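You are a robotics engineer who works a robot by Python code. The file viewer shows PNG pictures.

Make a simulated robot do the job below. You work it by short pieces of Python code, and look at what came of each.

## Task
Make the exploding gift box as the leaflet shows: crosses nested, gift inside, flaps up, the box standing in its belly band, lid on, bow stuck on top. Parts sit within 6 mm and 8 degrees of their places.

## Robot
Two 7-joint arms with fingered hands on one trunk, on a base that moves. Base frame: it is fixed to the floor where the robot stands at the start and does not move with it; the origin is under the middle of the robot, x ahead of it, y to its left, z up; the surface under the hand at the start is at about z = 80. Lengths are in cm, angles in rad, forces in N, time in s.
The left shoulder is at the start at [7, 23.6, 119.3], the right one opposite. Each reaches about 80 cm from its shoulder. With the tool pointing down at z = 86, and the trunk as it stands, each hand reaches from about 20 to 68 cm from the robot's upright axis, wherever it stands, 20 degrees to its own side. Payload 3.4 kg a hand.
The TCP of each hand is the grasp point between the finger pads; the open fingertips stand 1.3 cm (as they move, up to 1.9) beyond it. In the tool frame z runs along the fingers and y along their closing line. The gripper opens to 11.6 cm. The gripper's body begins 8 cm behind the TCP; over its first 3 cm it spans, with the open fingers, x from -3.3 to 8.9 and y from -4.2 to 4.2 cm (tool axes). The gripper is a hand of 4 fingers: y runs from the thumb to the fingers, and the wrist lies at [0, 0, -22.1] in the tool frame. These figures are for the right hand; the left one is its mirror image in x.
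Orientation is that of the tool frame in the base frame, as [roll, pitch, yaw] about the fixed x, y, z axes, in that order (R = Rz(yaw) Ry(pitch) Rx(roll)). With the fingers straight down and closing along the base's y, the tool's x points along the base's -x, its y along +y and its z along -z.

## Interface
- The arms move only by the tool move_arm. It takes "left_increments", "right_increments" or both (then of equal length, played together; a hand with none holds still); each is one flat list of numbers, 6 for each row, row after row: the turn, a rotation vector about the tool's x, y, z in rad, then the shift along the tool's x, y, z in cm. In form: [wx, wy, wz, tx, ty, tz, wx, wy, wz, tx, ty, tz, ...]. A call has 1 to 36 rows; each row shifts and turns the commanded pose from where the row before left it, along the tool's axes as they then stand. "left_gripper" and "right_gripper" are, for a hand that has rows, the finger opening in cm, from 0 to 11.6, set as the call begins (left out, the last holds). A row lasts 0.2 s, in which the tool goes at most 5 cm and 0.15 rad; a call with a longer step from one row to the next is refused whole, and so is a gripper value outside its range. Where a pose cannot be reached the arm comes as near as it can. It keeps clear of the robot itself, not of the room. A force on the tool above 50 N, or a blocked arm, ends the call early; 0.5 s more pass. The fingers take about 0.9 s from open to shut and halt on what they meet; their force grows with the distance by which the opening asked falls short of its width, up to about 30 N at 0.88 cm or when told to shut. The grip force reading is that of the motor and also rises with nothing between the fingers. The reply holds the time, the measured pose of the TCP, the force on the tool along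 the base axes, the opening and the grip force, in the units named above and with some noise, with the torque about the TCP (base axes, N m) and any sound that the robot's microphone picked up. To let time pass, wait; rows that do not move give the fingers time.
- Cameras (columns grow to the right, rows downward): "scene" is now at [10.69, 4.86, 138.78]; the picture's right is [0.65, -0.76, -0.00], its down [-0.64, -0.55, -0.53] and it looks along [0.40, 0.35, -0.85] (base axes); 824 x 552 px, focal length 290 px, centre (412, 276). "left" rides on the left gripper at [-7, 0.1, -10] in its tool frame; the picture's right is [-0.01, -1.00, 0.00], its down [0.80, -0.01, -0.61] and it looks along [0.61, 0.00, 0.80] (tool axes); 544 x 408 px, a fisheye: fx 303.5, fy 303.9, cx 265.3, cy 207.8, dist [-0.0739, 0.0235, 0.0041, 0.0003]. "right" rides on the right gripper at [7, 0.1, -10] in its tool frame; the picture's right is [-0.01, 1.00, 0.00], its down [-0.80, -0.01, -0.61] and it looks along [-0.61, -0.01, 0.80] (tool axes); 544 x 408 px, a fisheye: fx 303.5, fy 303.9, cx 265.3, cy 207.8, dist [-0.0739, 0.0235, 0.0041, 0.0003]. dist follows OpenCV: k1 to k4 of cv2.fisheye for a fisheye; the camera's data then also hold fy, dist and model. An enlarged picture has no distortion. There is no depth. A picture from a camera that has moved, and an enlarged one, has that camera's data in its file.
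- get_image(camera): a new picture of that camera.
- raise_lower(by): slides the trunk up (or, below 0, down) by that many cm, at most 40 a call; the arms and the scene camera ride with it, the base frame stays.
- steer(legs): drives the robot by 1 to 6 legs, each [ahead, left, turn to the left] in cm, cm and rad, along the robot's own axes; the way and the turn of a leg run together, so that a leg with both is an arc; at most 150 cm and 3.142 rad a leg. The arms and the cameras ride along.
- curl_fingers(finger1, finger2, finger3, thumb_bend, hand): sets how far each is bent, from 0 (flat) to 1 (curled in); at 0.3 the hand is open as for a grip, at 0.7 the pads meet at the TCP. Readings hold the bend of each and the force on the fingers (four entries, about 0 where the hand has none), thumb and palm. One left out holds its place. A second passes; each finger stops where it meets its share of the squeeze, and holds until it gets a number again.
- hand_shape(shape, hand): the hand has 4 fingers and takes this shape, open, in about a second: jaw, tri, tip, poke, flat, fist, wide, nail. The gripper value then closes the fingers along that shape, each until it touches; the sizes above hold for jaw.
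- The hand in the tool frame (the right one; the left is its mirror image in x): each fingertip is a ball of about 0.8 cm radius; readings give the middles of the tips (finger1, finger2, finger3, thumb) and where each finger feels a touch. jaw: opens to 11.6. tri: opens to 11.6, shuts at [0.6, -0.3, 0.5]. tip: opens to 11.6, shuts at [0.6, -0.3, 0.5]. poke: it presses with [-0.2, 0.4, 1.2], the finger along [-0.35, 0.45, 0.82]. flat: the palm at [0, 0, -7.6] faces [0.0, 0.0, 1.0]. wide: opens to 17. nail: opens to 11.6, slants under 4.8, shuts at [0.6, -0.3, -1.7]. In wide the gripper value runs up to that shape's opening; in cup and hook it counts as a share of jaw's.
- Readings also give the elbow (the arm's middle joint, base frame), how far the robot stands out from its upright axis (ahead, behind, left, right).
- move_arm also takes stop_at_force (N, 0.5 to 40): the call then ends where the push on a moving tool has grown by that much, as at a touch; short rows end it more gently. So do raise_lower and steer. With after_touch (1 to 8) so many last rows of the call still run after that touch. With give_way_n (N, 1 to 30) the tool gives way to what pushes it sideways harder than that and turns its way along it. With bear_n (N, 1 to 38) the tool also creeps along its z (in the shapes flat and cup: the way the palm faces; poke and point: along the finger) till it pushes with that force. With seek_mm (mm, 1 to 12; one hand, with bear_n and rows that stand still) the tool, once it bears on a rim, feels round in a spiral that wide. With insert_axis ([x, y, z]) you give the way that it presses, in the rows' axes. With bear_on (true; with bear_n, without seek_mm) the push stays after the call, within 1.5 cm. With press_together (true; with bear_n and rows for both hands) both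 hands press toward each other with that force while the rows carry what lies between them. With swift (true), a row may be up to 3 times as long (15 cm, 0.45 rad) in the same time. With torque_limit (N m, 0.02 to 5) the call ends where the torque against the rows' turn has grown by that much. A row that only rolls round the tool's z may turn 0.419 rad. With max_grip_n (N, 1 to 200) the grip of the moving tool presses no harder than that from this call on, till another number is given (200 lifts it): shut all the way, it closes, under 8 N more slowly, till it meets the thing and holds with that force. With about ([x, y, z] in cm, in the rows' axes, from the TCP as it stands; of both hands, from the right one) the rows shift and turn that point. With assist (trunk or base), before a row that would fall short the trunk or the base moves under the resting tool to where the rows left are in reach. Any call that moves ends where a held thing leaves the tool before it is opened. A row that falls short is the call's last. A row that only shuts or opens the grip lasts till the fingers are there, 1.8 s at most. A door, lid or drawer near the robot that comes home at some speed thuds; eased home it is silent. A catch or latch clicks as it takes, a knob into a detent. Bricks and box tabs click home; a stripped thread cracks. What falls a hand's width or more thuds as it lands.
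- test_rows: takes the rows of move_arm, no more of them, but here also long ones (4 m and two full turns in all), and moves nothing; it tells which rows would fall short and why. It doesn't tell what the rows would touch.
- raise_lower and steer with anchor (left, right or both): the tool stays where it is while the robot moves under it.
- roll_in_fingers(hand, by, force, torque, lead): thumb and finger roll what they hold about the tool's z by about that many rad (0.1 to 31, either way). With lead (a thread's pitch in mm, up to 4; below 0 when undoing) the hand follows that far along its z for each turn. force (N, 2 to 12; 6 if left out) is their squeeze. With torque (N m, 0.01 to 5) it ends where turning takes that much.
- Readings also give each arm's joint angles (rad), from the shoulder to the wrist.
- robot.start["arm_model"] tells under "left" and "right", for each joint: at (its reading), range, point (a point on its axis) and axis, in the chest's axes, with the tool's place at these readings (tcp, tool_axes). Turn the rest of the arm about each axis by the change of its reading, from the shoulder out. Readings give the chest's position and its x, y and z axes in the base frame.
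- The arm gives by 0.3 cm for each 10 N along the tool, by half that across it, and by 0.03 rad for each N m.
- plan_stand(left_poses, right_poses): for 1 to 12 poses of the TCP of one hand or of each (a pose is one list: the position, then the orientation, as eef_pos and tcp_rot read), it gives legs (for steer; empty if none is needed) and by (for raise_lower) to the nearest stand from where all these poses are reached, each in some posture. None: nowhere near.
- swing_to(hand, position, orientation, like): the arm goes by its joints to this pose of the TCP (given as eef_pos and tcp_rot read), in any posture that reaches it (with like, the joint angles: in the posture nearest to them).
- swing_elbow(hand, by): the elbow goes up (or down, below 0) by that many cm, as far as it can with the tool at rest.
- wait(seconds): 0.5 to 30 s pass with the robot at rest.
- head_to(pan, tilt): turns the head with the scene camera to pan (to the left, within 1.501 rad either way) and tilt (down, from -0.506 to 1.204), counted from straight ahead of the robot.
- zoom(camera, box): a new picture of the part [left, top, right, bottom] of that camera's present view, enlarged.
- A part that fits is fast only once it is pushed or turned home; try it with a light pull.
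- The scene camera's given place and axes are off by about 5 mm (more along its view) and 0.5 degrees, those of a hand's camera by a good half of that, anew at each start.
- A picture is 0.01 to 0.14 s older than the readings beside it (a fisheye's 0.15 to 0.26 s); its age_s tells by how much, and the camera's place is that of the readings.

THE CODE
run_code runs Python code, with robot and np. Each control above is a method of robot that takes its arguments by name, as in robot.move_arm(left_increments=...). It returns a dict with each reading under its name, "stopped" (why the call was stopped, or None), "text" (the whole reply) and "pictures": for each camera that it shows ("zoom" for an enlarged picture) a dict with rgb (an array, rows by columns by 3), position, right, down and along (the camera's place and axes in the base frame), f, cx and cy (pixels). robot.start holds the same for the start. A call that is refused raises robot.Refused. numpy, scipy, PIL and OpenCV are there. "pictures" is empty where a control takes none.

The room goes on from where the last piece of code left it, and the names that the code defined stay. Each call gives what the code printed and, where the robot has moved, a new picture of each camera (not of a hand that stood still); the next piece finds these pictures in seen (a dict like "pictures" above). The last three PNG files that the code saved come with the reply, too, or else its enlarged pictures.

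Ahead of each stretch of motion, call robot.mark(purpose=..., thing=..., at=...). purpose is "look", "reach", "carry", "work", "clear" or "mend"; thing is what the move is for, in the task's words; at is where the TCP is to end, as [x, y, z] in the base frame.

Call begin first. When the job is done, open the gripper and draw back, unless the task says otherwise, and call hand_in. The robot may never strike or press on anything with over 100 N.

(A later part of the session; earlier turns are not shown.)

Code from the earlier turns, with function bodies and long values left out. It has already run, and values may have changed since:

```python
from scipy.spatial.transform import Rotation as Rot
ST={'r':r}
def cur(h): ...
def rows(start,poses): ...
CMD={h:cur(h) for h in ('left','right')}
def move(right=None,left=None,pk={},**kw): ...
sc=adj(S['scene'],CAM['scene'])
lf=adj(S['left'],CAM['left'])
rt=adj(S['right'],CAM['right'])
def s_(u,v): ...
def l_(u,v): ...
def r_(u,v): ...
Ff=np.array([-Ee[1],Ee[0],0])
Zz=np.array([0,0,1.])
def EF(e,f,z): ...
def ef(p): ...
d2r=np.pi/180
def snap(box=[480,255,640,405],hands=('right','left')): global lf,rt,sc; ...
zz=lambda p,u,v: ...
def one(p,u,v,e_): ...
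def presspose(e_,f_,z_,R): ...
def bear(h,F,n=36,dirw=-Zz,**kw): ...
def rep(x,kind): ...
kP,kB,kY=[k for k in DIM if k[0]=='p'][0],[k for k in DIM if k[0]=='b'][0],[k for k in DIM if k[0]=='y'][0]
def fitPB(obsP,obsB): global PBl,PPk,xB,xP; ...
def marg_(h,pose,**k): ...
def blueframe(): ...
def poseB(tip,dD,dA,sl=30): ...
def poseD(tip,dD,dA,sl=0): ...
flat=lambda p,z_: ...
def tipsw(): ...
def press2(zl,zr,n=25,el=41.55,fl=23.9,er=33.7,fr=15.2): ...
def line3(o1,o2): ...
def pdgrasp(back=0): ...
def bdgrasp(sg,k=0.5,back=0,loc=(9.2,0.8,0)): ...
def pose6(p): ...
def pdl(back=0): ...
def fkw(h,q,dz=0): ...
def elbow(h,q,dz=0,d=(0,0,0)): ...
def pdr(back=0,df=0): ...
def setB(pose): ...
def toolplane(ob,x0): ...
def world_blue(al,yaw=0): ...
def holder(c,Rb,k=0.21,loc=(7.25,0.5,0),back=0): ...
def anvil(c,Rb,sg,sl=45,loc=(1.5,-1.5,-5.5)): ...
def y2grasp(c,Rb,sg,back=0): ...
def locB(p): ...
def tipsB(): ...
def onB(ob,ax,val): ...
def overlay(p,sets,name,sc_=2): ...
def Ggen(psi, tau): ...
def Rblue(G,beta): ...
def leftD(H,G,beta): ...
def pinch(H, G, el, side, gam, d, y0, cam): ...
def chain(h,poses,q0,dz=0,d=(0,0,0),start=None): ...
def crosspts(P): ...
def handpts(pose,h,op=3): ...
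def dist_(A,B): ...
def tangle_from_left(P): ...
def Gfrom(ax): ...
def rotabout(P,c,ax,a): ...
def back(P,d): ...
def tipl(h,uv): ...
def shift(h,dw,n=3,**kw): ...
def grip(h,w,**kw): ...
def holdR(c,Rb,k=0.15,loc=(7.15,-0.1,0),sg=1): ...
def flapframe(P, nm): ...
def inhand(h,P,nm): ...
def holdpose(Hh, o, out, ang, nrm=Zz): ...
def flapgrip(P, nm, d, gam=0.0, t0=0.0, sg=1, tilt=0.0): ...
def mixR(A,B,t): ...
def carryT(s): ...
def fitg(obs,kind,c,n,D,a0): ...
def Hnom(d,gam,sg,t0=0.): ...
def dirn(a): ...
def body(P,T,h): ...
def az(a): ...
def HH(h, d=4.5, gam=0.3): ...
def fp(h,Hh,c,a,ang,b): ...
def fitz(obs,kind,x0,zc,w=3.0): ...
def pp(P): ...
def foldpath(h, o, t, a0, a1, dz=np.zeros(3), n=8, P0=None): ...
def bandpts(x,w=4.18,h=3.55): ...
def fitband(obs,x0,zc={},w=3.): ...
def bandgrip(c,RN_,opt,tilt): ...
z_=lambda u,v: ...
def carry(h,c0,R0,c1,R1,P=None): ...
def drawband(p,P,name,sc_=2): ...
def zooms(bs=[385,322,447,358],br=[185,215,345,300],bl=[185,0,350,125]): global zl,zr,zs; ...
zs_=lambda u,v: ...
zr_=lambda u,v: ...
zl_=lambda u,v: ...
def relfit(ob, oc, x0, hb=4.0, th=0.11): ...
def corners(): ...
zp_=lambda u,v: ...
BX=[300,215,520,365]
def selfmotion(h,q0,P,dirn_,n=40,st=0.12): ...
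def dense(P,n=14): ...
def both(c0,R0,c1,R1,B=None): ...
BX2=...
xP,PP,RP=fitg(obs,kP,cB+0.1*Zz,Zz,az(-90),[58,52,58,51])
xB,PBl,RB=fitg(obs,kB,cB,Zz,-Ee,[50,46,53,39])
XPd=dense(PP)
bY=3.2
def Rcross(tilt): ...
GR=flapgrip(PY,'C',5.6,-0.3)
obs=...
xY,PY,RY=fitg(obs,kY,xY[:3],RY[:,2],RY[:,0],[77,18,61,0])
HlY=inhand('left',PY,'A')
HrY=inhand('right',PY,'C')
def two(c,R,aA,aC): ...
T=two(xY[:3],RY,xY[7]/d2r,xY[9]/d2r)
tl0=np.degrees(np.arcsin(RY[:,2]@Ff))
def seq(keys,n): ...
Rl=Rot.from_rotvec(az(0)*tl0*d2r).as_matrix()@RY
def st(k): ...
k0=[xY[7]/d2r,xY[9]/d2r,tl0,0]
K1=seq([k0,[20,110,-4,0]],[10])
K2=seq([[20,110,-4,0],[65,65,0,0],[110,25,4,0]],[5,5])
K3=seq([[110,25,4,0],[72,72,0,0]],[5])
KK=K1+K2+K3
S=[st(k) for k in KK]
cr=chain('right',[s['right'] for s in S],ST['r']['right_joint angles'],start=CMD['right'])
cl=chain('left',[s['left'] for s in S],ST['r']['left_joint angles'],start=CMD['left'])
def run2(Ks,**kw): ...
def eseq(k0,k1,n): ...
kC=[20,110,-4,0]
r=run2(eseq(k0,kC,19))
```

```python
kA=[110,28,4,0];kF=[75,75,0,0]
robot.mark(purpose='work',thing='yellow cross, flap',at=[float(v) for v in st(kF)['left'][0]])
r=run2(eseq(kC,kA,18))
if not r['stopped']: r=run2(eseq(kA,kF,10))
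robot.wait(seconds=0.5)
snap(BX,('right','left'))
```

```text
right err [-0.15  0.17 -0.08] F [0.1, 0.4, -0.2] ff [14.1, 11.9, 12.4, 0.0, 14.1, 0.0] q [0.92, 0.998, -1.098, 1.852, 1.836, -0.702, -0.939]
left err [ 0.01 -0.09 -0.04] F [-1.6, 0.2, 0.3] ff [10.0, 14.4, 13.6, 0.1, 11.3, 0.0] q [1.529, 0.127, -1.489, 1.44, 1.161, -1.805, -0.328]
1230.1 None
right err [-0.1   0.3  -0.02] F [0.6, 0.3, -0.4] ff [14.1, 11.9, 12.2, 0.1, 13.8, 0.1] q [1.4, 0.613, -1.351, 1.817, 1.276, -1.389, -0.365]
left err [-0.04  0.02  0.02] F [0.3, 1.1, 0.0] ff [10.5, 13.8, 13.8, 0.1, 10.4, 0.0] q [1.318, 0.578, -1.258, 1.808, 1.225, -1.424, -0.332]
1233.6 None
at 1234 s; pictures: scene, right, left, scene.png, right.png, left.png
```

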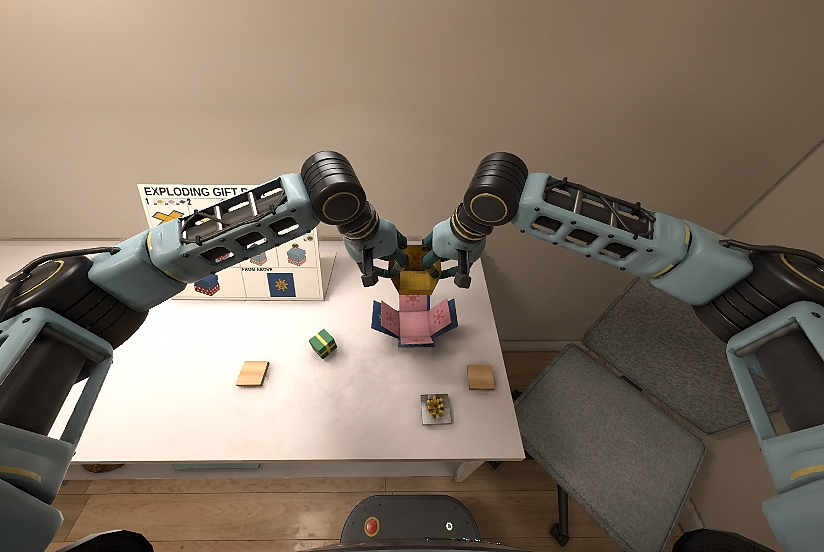

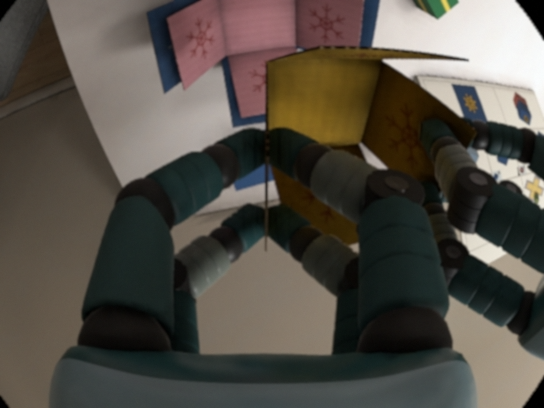

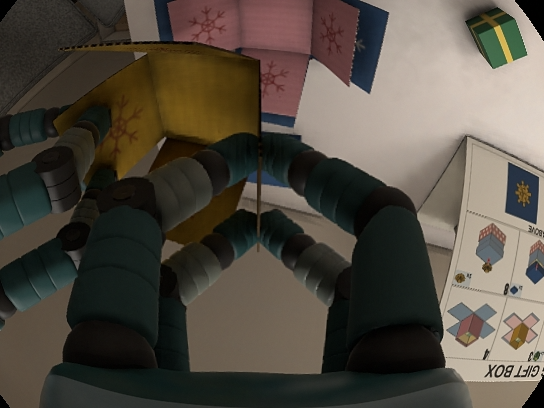

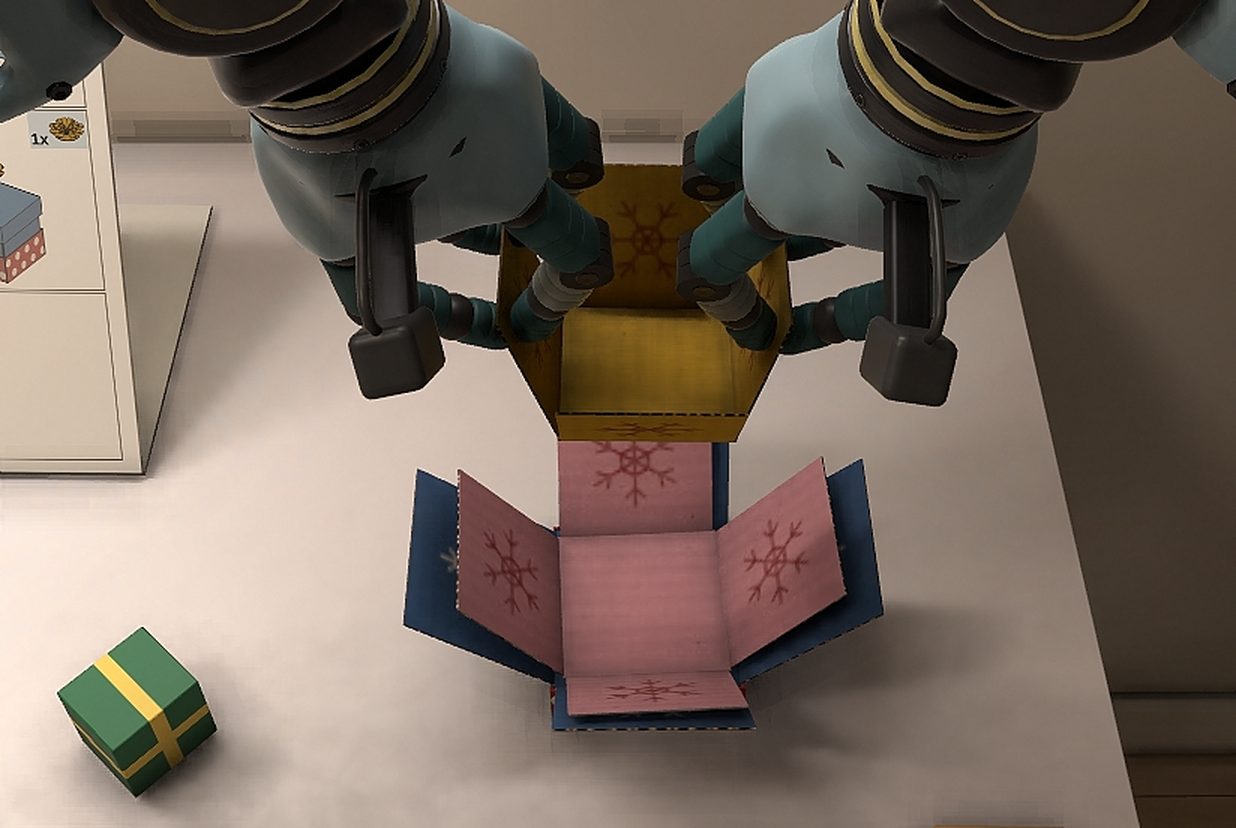

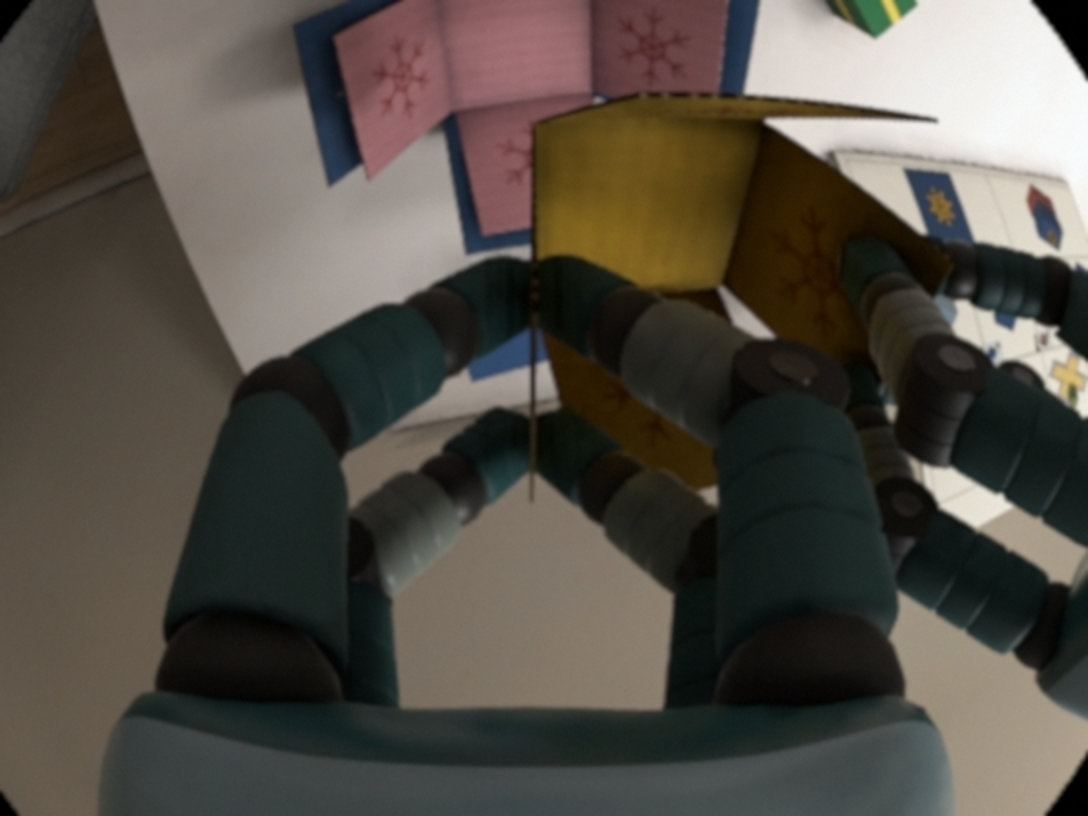

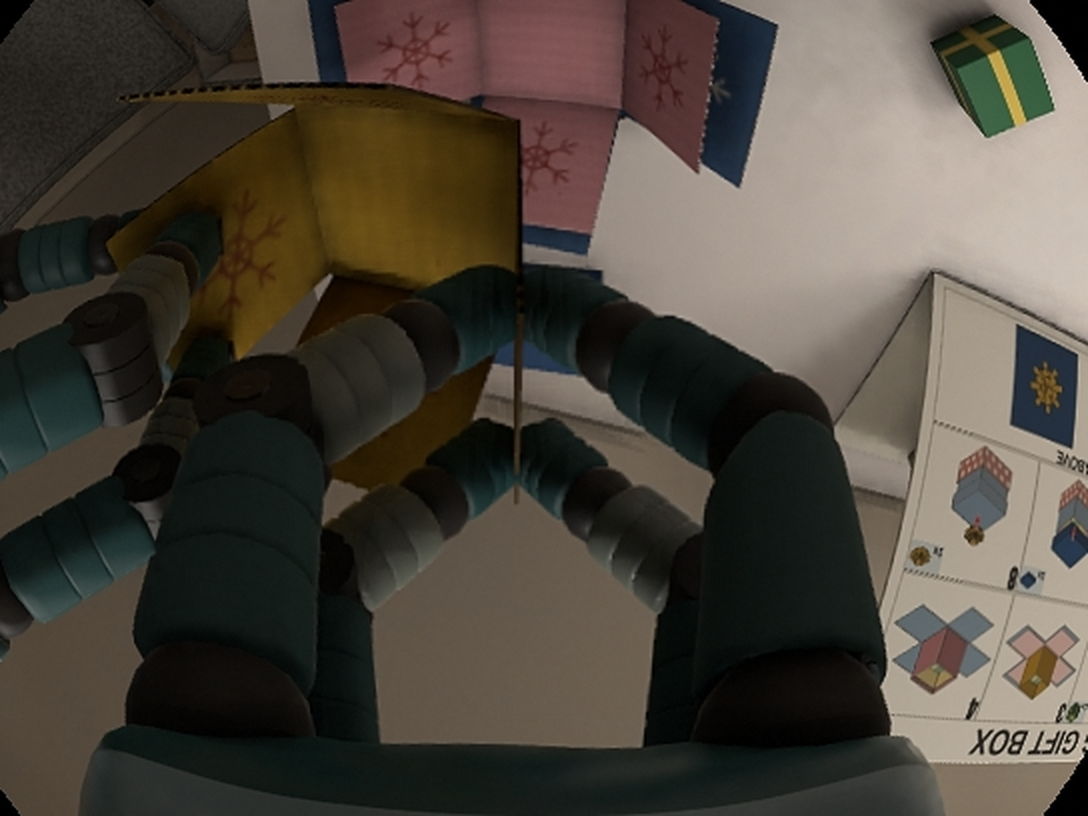

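```python
obs={'BtA':[s_(555,413),r_(938,121),l_(392,85)],'BtC':[s_(746,416),l_(118,99)],'BhA':[s_(557,440),l_(519,121),r_(763,120)],'BhC':[s_(736,442),r_(535,125),l_(296,106)],
'AhD':[r_(723,283),s_(562,308)],'ChD':[l_(330,272)],'AtB':[r_(952,265)],'CtB':[l_(106,243)],'CtD':[r_(532,503)],'AtD':[l_(516,505)]}
x2,P2,R2=fitg(obs,kY,xY[:3],Rl[:,2],Rl[:,0],[77,75,61,75])
print('pink',ef(xP[:3]).round(2),ef(RP[:,0]).round(3),ef(RP[:,2]).round(3),'blue',ef(xB[:3]).round(2),ef(RB[:,0]).round(3),ef(RB[:,2]).round(3))
print(inhand('left',P2,'A'),inhand('right',P2,'C'))
for a in (75,77,79):
    T=two(EF(56.08,3.28,83.8),np.c_[az(1),az(91),Zz],a,a)
    print(a,[round(dist_(handpts(T[h],h,0),XPd),2) for h in T],round(dist_(handpts(T['right'],'right',0),handpts(T['left'],'left',0)),2))
print(chain('right',[T['right']],ST['r']['right_joint angles'],start=CMD['right']),chain('left',[T['left']],ST['r']['left_joint angles'],start=CMD['left']))
print(ST['r']['chest position'])
```

```text
[0.04 0.05 0.11 0.11 0.02 0.21 0.05 0.08 0.03 0.12 0.08 0.06 0.13 0.08 0.04 0.05 0.01 0.08]
yellow c [56.5   3.31 99.23] n [ 0.   -0.01  1.  ] D [ 1.   -0.03 -0.  ] ang DABC [77. 73. 60. 77.]
   {'DhC': [59.6, 0.1, 99.2], 'DhA': [59.8, 6.3, 99.2], 'BhC': [53.2, 0.3, 99.2], 'BhA': [53.4, 6.5, 99.2], 'DtC': [61.0, 0.1, 105.4], 'DtA': [61.2, 6.2, 105.5], 'CtD': [59.5, -1.5, 105.4], 'CtB': [53.3, -1.3, 105.4]}
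pink [56.16  3.37 83.69] [ 0.04 -1.   -0.01] [-0.01 -0.01  1.  ] blue [56.09  3.26 83.43] [-1.    0.01  0.01] [ 0.   -0.01  1.  ]
(array([ 5.54, -0.  , -0.23]), array([[ 0.29, -0.01, -0.96],
       [-0.96, -0.03, -0.29],
       [-0.02,  1.  , -0.01]])) (array([5.22, 0.04, 0.1 ]), array([[-0.29, -0.  , -0.96],
       [-0.96, -0.02,  0.29],
       [-0.02,  1.  ,  0.  ]]))
75 [-0.3, 0.05] 1.93
77 [-0.11, 0.28] 1.31
79 [0.11, 0.52] 0.69
[(0.84, 0.0, [1.19, 0.54, -1.55, 1.67, 1.01, -1.17, -0.37])] [(0.8, 0.0, [1.11, 0.51, -1.45, 1.67, 0.95, -1.21, -0.29])]
[3.34, 6.8, 124.24]
at 1234 s; pictures: none, as the robot has not moved
```

```python
HlY=inhand('left',P2,'A');HrY=inhand('right',P2,'C')
RT=np.c_[az(1),az(91),Zz];cT=EF(56.12,3.3,83.85)
Tm=two(cT+Zz*9,RT,77,76);T=two(cT+Zz*1.5,RT,77,76)
# keep the commanded offset of each arm
off={h:CMD[h][0]-cur(h)[0] for h in T};print(off)
robot.mark(purpose='carry',thing='yellow cross',at=[float(v) for v in T['right'][0]])
r=move(right=[(Tm['right'][0]+off['right'],Tm['right'][1]),(T['right'][0]+off['right'],T['right'][1])],left=[(Tm['left'][0]+off['left'],Tm['left'][1]),(T['left'][0]+off['left'],T['left'][1])],pk=dict(step=1.6))
robot.wait(seconds=0.5)
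snap(BX2,('right','left'))
```

```text
{'left': array([ 0.04, -0.  , -0.02]), 'right': array([ 0.2 , -0.26,  0.02])}
t 1236.9 stopped None
right pos [53.54, 16.87, 90.36] rot [2.885, 0.288, -2.863] F [0.8, 1.1, -0.7] T [-0.01, 0.02, -0.03] w 0.0 gf 14.1 ff [13.3, 11.7, 12.1, 0.0, 13.0, 0.1]
   tips [[1.79, 0.66, 0.36], [-1.87, 0.62, 0.42], [-1.88, -0.59, 0.46], [1.79, -0.5, 0.36]] q [1.178, 0.6, -1.503, 1.719, 1.063, -1.117, -0.414] elbow [42.02, -19.73, 115.45]
left pos [50.69, 25.55, 90.78] rot [2.914, -0.284, 0.434] F [-0.7, 0.3, -0.1] T [0.03, -0.02, -0.08] w 0.05 gf 14.1 ff [10.1, 14.0, 13.2, 0.1, 11.0, 0.0]
   tips [[-1.91, 0.49, 0.44], [1.95, 0.59, 0.45], [1.89, -0.45, 0.39], [-1.91, -0.61, 0.32]] q [1.136, 0.525, -1.445, 1.71, 0.967, -1.232, -0.258] elbow [21.03, 49.06, 113.61]
  + left_touch : [[-1.82, -0.01, 0.38], [1.88, 0.11, 0.35], [1.78, 0.06, 0.35], [-1.91, -0.1, 0.33]]
  + right_touch : [[1.93, 0.07, 0.44], [-1.8, 0.06, 0.37], [-1.88, -0.05, 0.4], [1.76, 0.03, 0.43]]
  + left joints allow a turn about the tool's z of : [2.967, -4.014]
  + right joints allow a turn about the tool's z of : [4.189, -2.793]
at 1237 s; pictures: scene, right, left, scene.png, right.png, left.png
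```

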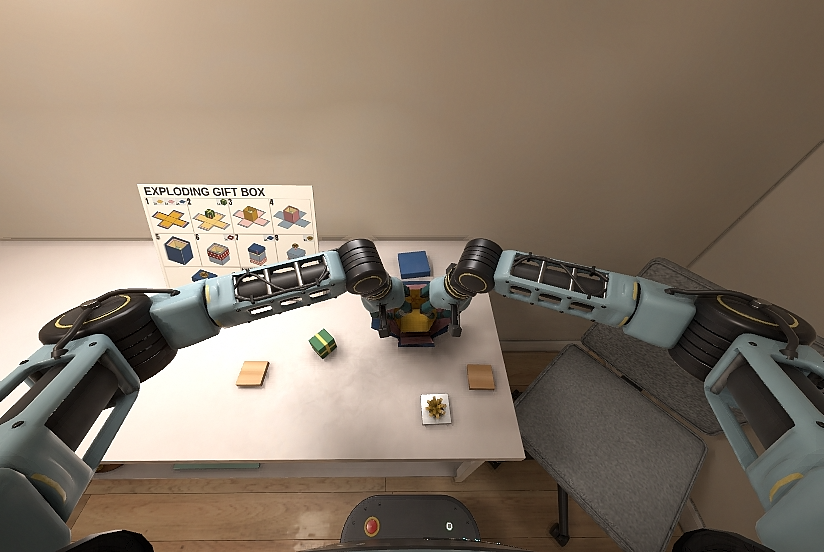

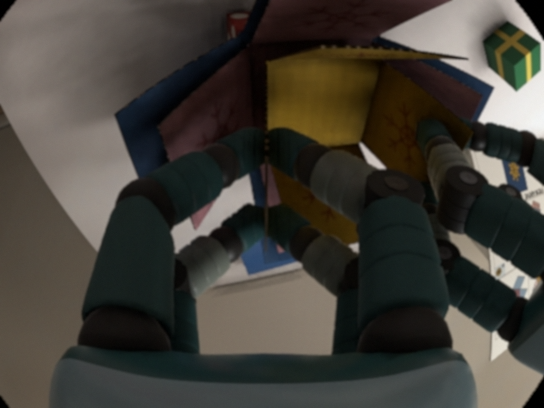

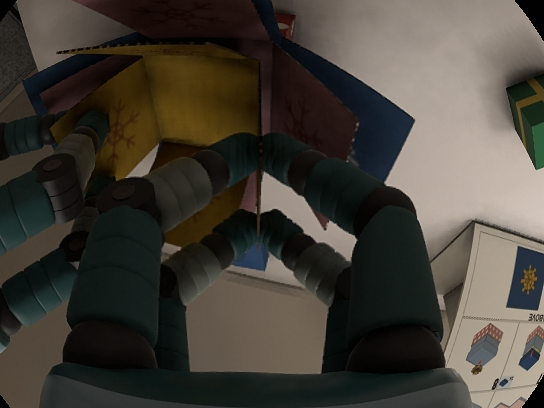

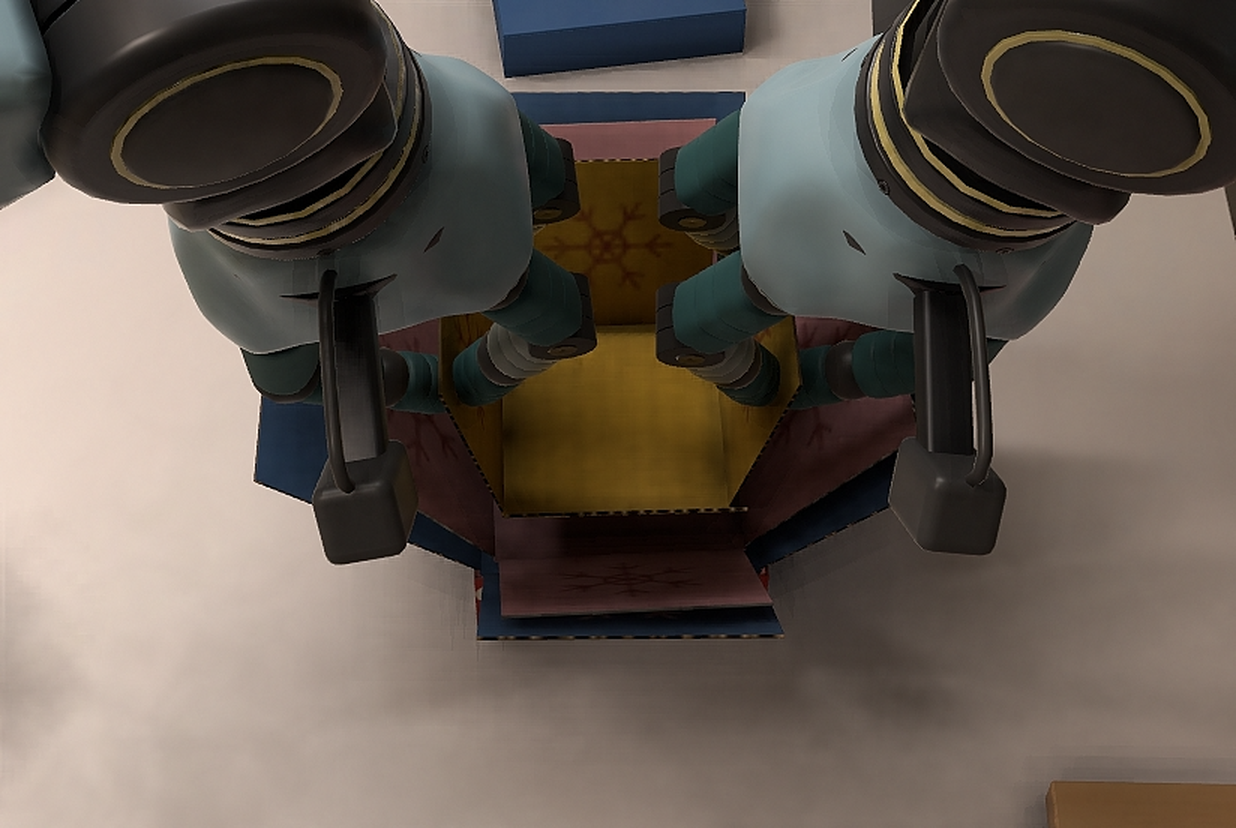

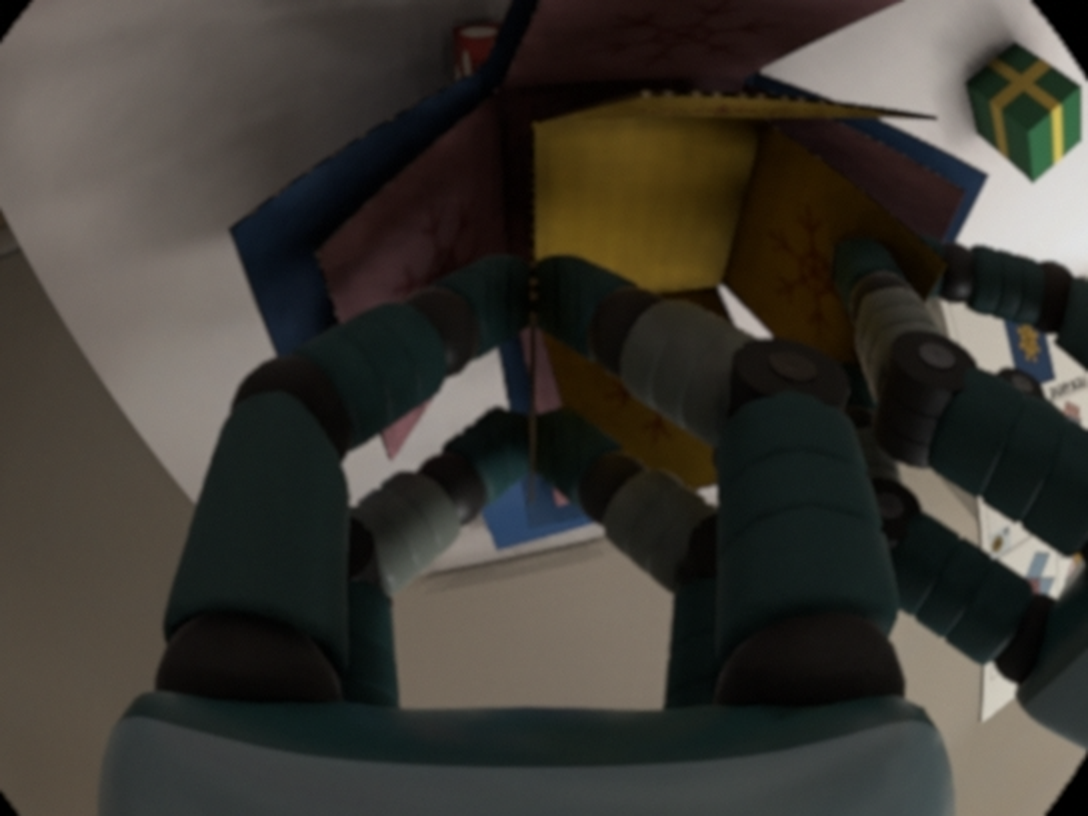

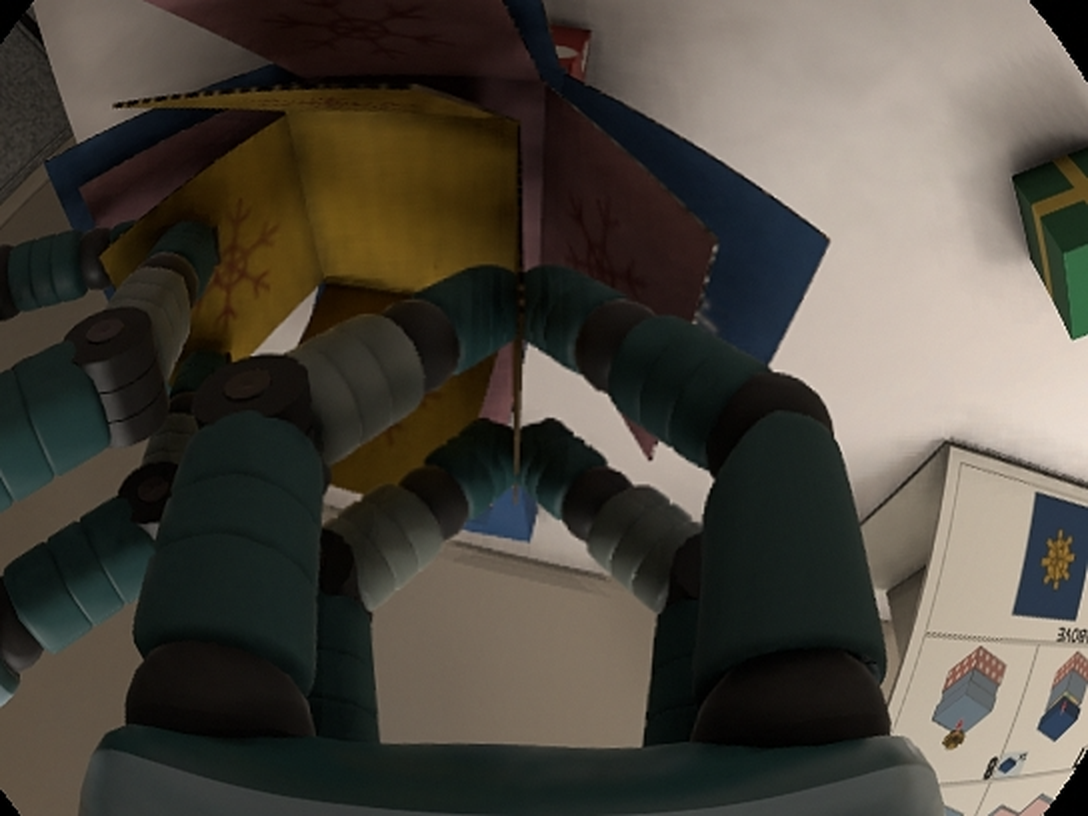

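```python
obs={'BtA':[s_(497,516),r_(937,118),l_(415,86)],'BtC':[s_(748,509),l_(113,106)],'BhA':[l_(519,122),r_(761,122)],'BhC':[r_(535,125),l_(287,112)],
'AhD':[r_(721,283)],'ChD':[l_(324,277)],'AtB':[r_(946,268),s_(441,393)],'CtB':[l_(100,256),s_(803,383)],'CtD':[r_(532,503)],'AtD':[l_(516,505)]}
x3,P3,R3=fitg(obs,kY,cT+Zz*1.5,Zz,az(1),[77,77,61,76])
overlay(lf,[(P3,(255,0,0)),(PP,(0,255,0)),(PBl,(0,255,255))],'ol.png',2)
overlay(rt,[(P3,(255,0,0)),(PP,(0,255,0)),(PBl,(0,255,255))],'or.png',2)
overlay(sc,[(P3,(255,0,0)),(PP,(0,255,0)),(PBl,(0,255,255))],'os.png',2)
```

```text
[0.27 0.16 0.12 0.04 0.01 0.08 0.05 0.04 0.1  0.09 0.06 0.1  0.05 0.05 0.05 0.16 0.06]
yellow c [55.98  3.33 85.39] n [ 0.01 -0.    1.  ] D [ 1.    0.01 -0.01] ang DABC [77. 76. 60. 76.]
   {'DhC': [59.2, 0.3, 85.3], 'DhA': [59.1, 6.5, 85.4], 'BhC': [52.8, 0.2, 85.4], 'BhA': [52.7, 6.4, 85.4], 'DtC': [60.8, 0.3, 91.6], 'DtA': [60.7, 6.5, 91.6], 'CtD': [59.2, -1.4, 91.6], 'CtB': [53.0, -1.4, 91.6]}
at 1237 s; pictures: ol.png, or.png, os.png
```

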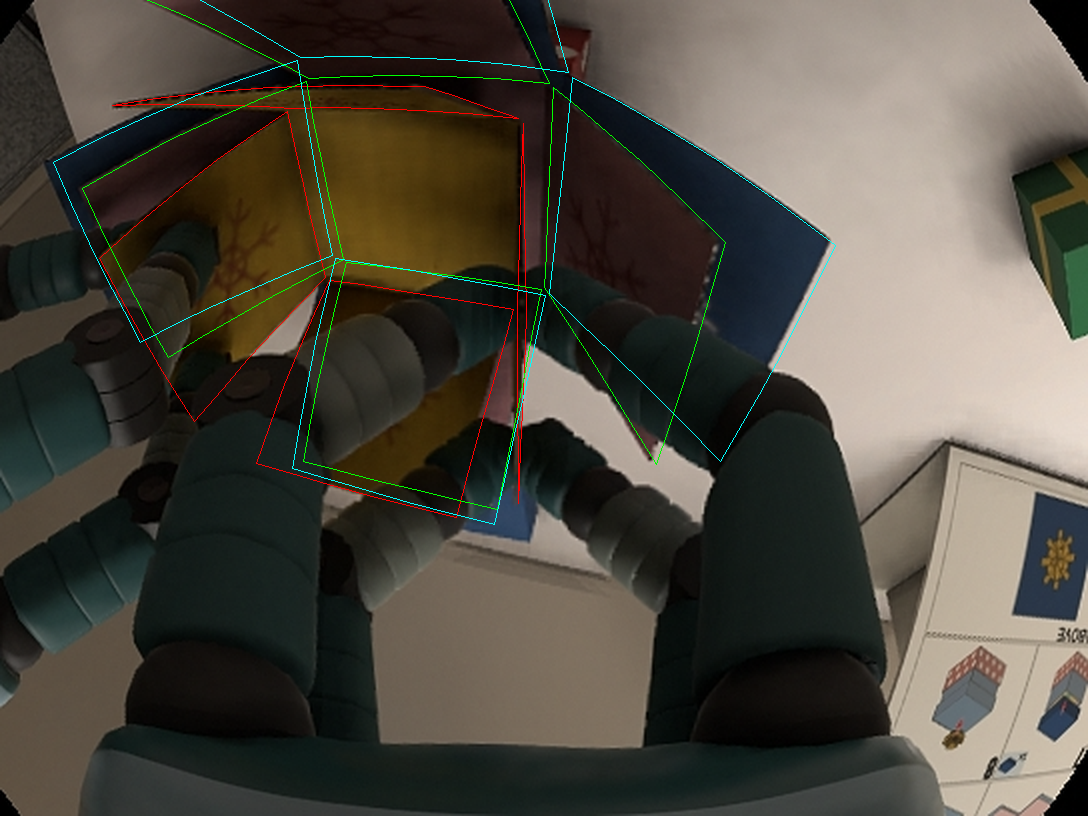

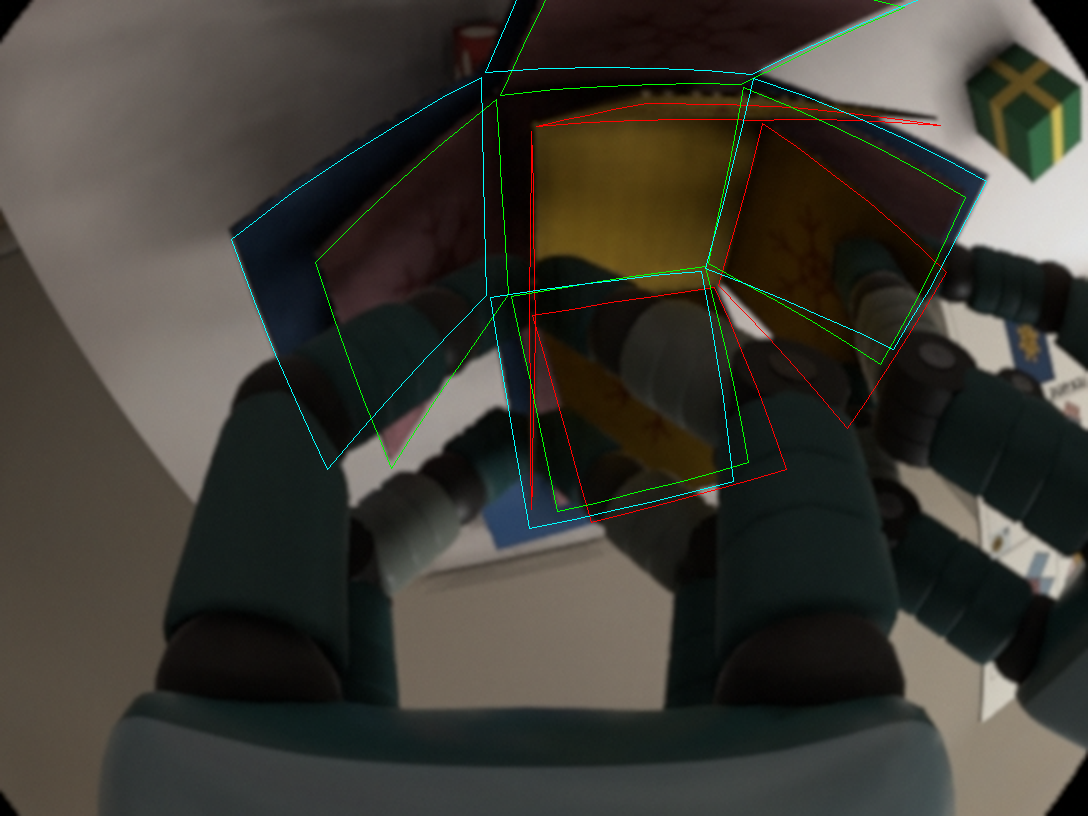

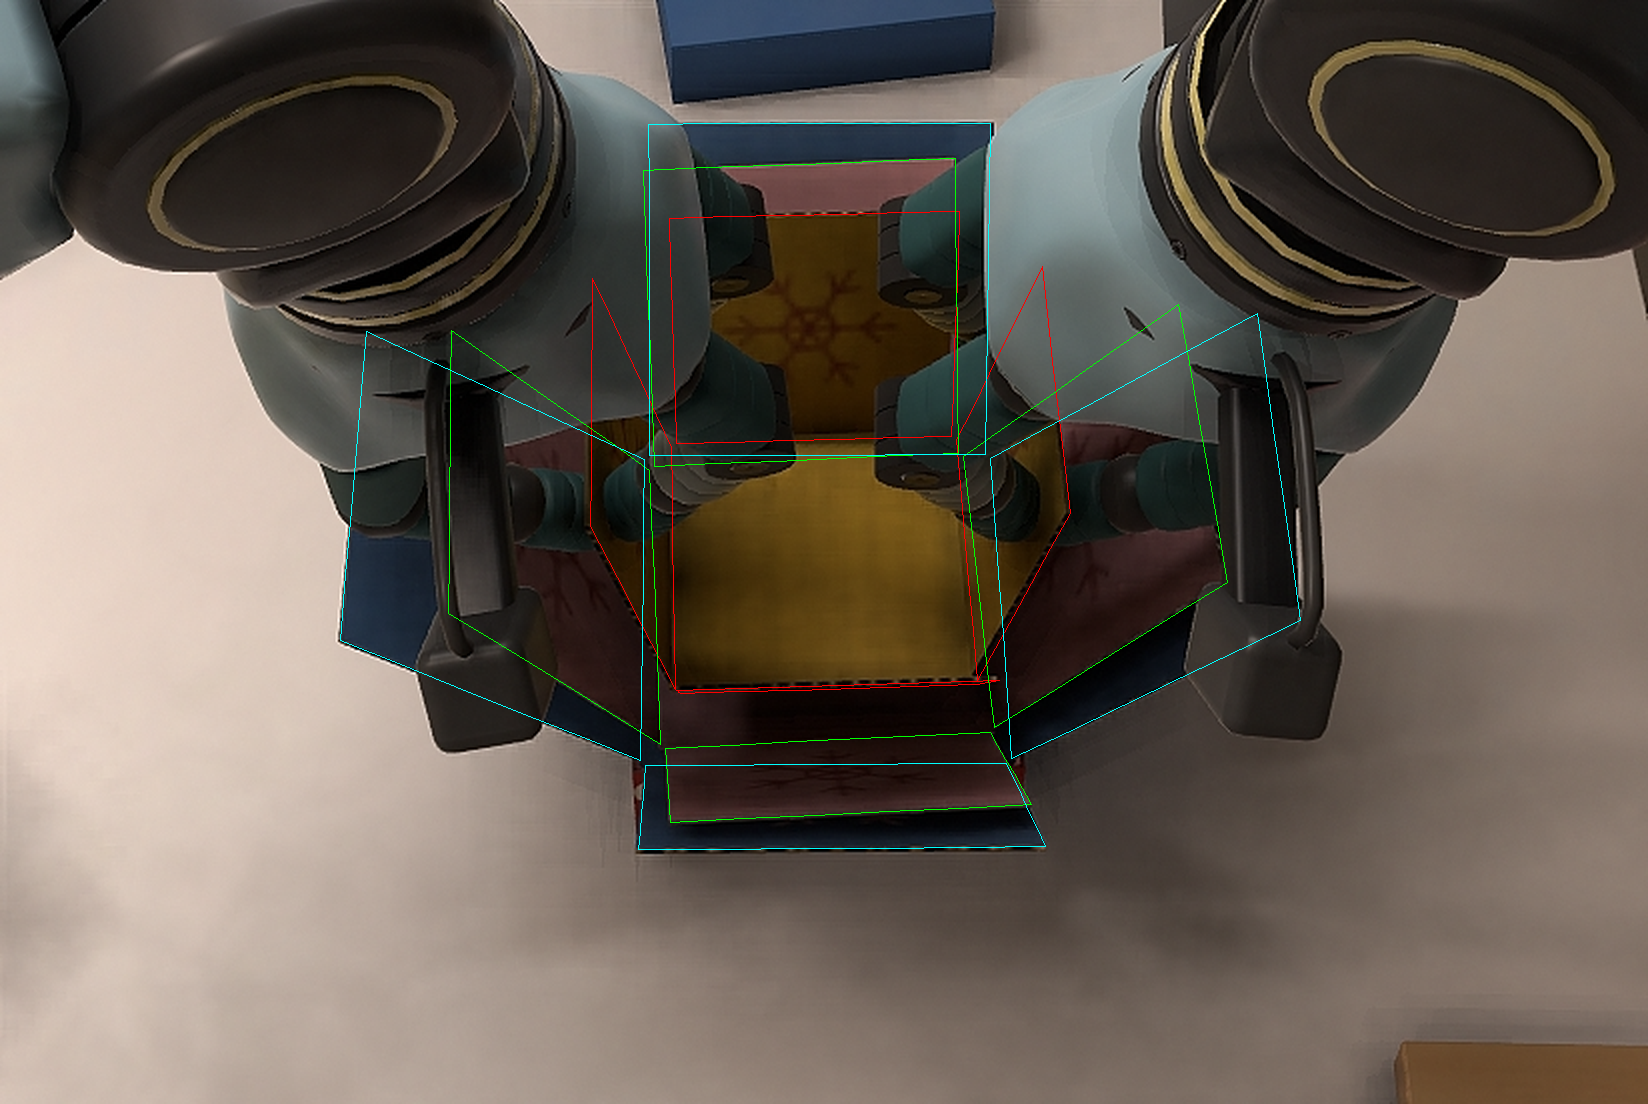

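```python
robot.mark(purpose='carry',thing='yellow cross',at=[float(v) for v in cur('right')[0]-1.6*Zz])
z0={h:cur(h)[0].copy() for h in ('right','left')}
r=robot.raise_lower(by=-1.6,stop_at_force=2.0);ST['r']=r
print(r['stopped'],r['clock'])
for h in z0: CMD[h]=cur(h);print(h,(ef(cur(h)[0])-ef(z0[h])).round(2),r[h+'_force'],r[h+'_finger forces'])
r=robot.wait(seconds=0.5);ST['r']=r;print(r.get('left_mean force'),r.get('right_mean force'))
snap(BX2,('right','left'))
```

```text
None 1239.3
right [ 0.11 -0.1  -1.5 ] [0.1, -0.9, 0.0] [13.2, 11.9, 11.9, 0.0, 13.3, 0.1]
left [-0.12 -0.02 -1.66] [-0.1, 0.4, 1.5] [10.9, 13.4, 13.1, 0.0, 11.3, 0.0]
[0.02, 0.02, -0.14] [-0.31, 0.01, -0.31]
at 1240 s; pictures: scene, right, left, scene.png, right.png, left.png
```

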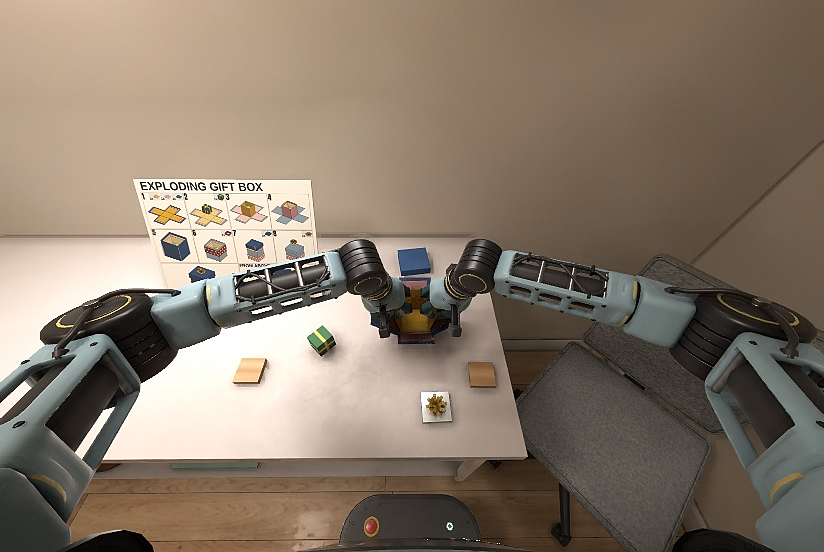

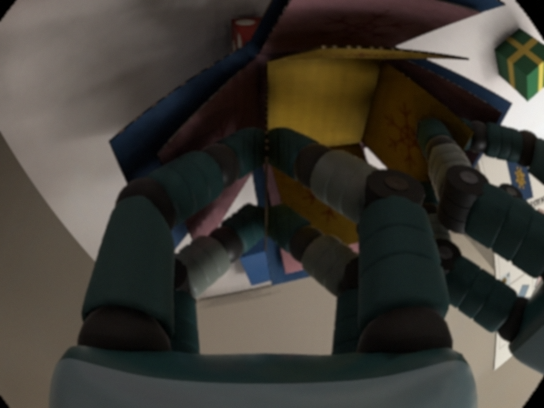

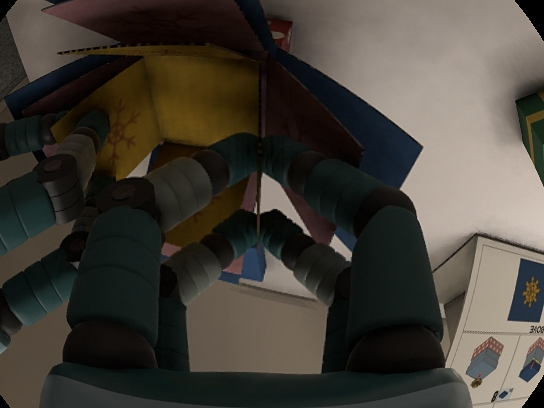

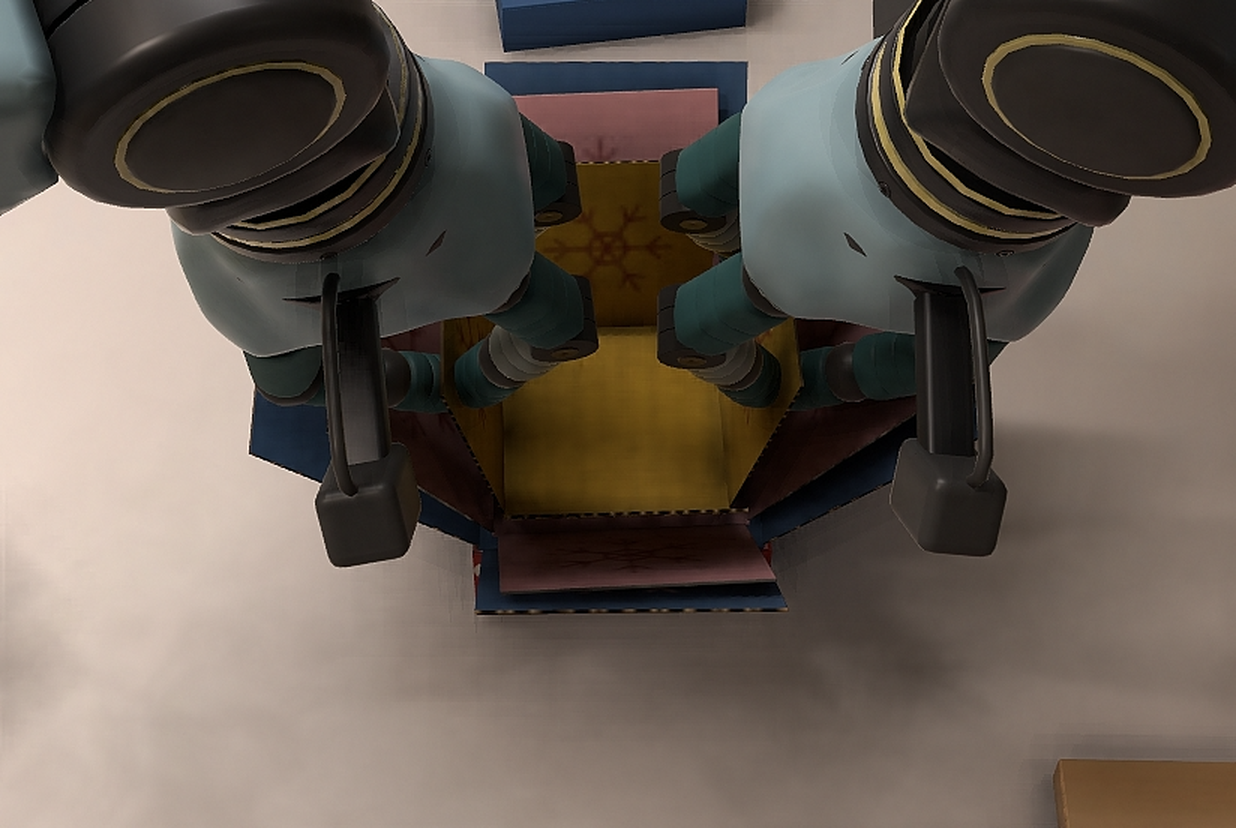

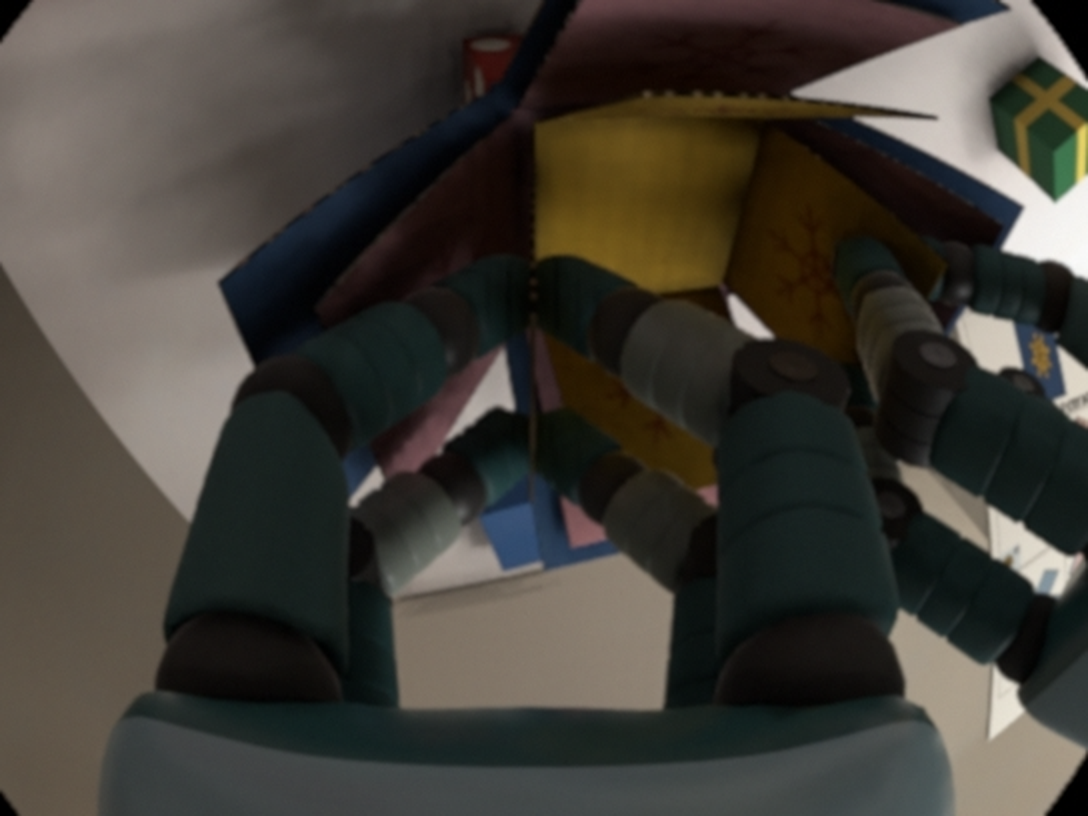

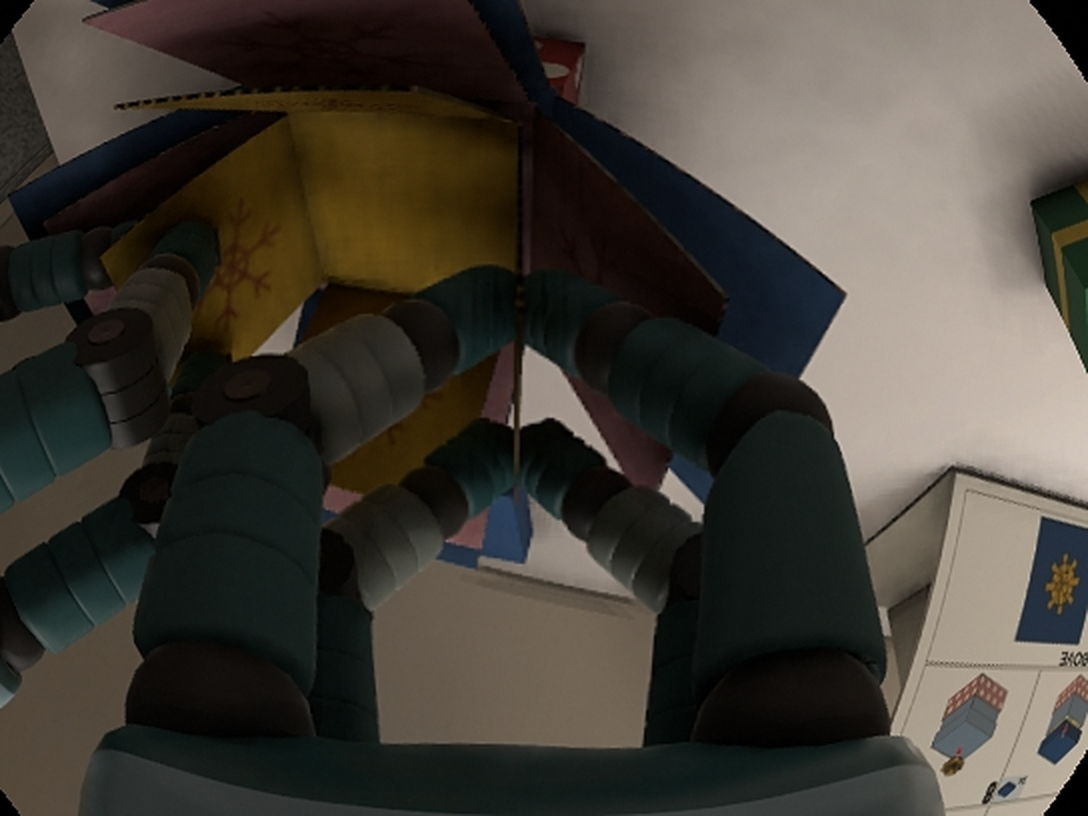

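```python
W={}
for h,s in (('left',1),('right',-1)):
    p,R=CMD[h];W[h]=[(p+s*0.9*Ff+1.0*Zz,R),(p+s*2.2*Ff+2.0*Zz,R),(p+s*3.4*Ff+4.2*Zz,R)]
    print(h,[round(dist_(handpts(w,h,0.8),XPd),2) for w in [CMD[h]]+W[h]])
robot.mark(purpose='clear',thing='yellow cross',at=[float(v) for v in W['right'][-1][0]])
r=robot.move_arm(left_increments=[0.]*6,right_increments=[0.]*6,left_gripper=0.7,right_gripper=0.7);ST['r']=r
print(r['left_grip_width'],r['right_grip_width'])
r=move(right=W['right'],left=W['left'],pk=dict(step=0.6,blend=0.6))
robot.wait(seconds=0.5)
snap(BX2,('right','left'))
```

```text
left [-0.16, 0.03, -0.34, 2.07]
right [-0.1, 0.22, -0.16, 1.99]
0.58 0.77
t 1244.3 stopped None
right pos [54.65, 13.63, 92.98] rot [2.887, 0.288, -2.863] F [-0.3, 0.3, -0.1] T [0.05, 0.01, -0.03] w 0.69 gf 0.0 ff [0.0, 0.1, 0.0, 0.1, 0.0, 0.0]
   tips [[1.94, 1.07, 0.43], [-1.91, 1.16, 0.52], [-1.92, -1.12, 0.59], [1.78, -1.07, 0.52]] q [1.241, 0.726, -1.461, 1.817, 1.159, -1.164, -0.469] elbow [41.91, -22.84, 116.0]
left pos [49.57, 28.8, 93.31] rot [2.912, -0.284, 0.436] F [-0.9, -0.1, -0.3] T [0.02, 0.01, -0.01] w 0.68 gf 0.0 ff [0.0, 0.0, 0.0, 0.0, 0.0, 0.0]
   tips [[-1.91, 1.11, 0.52], [1.97, 1.1, 0.45], [1.93, -1.11, 0.49], [-1.9, -1.13, 0.52]] q [1.183, 0.649, -1.386, 1.819, 1.056, -1.292, -0.304] elbow [19.58, 51.4, 114.52]
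  + left joints allow a turn about the tool's z of : [2.793, -4.014]
  + right joints allow a turn about the tool's z of : [4.189, -2.618]
at 1245 s; pictures: scene, right, left, scene.png, right.png, left.png
```

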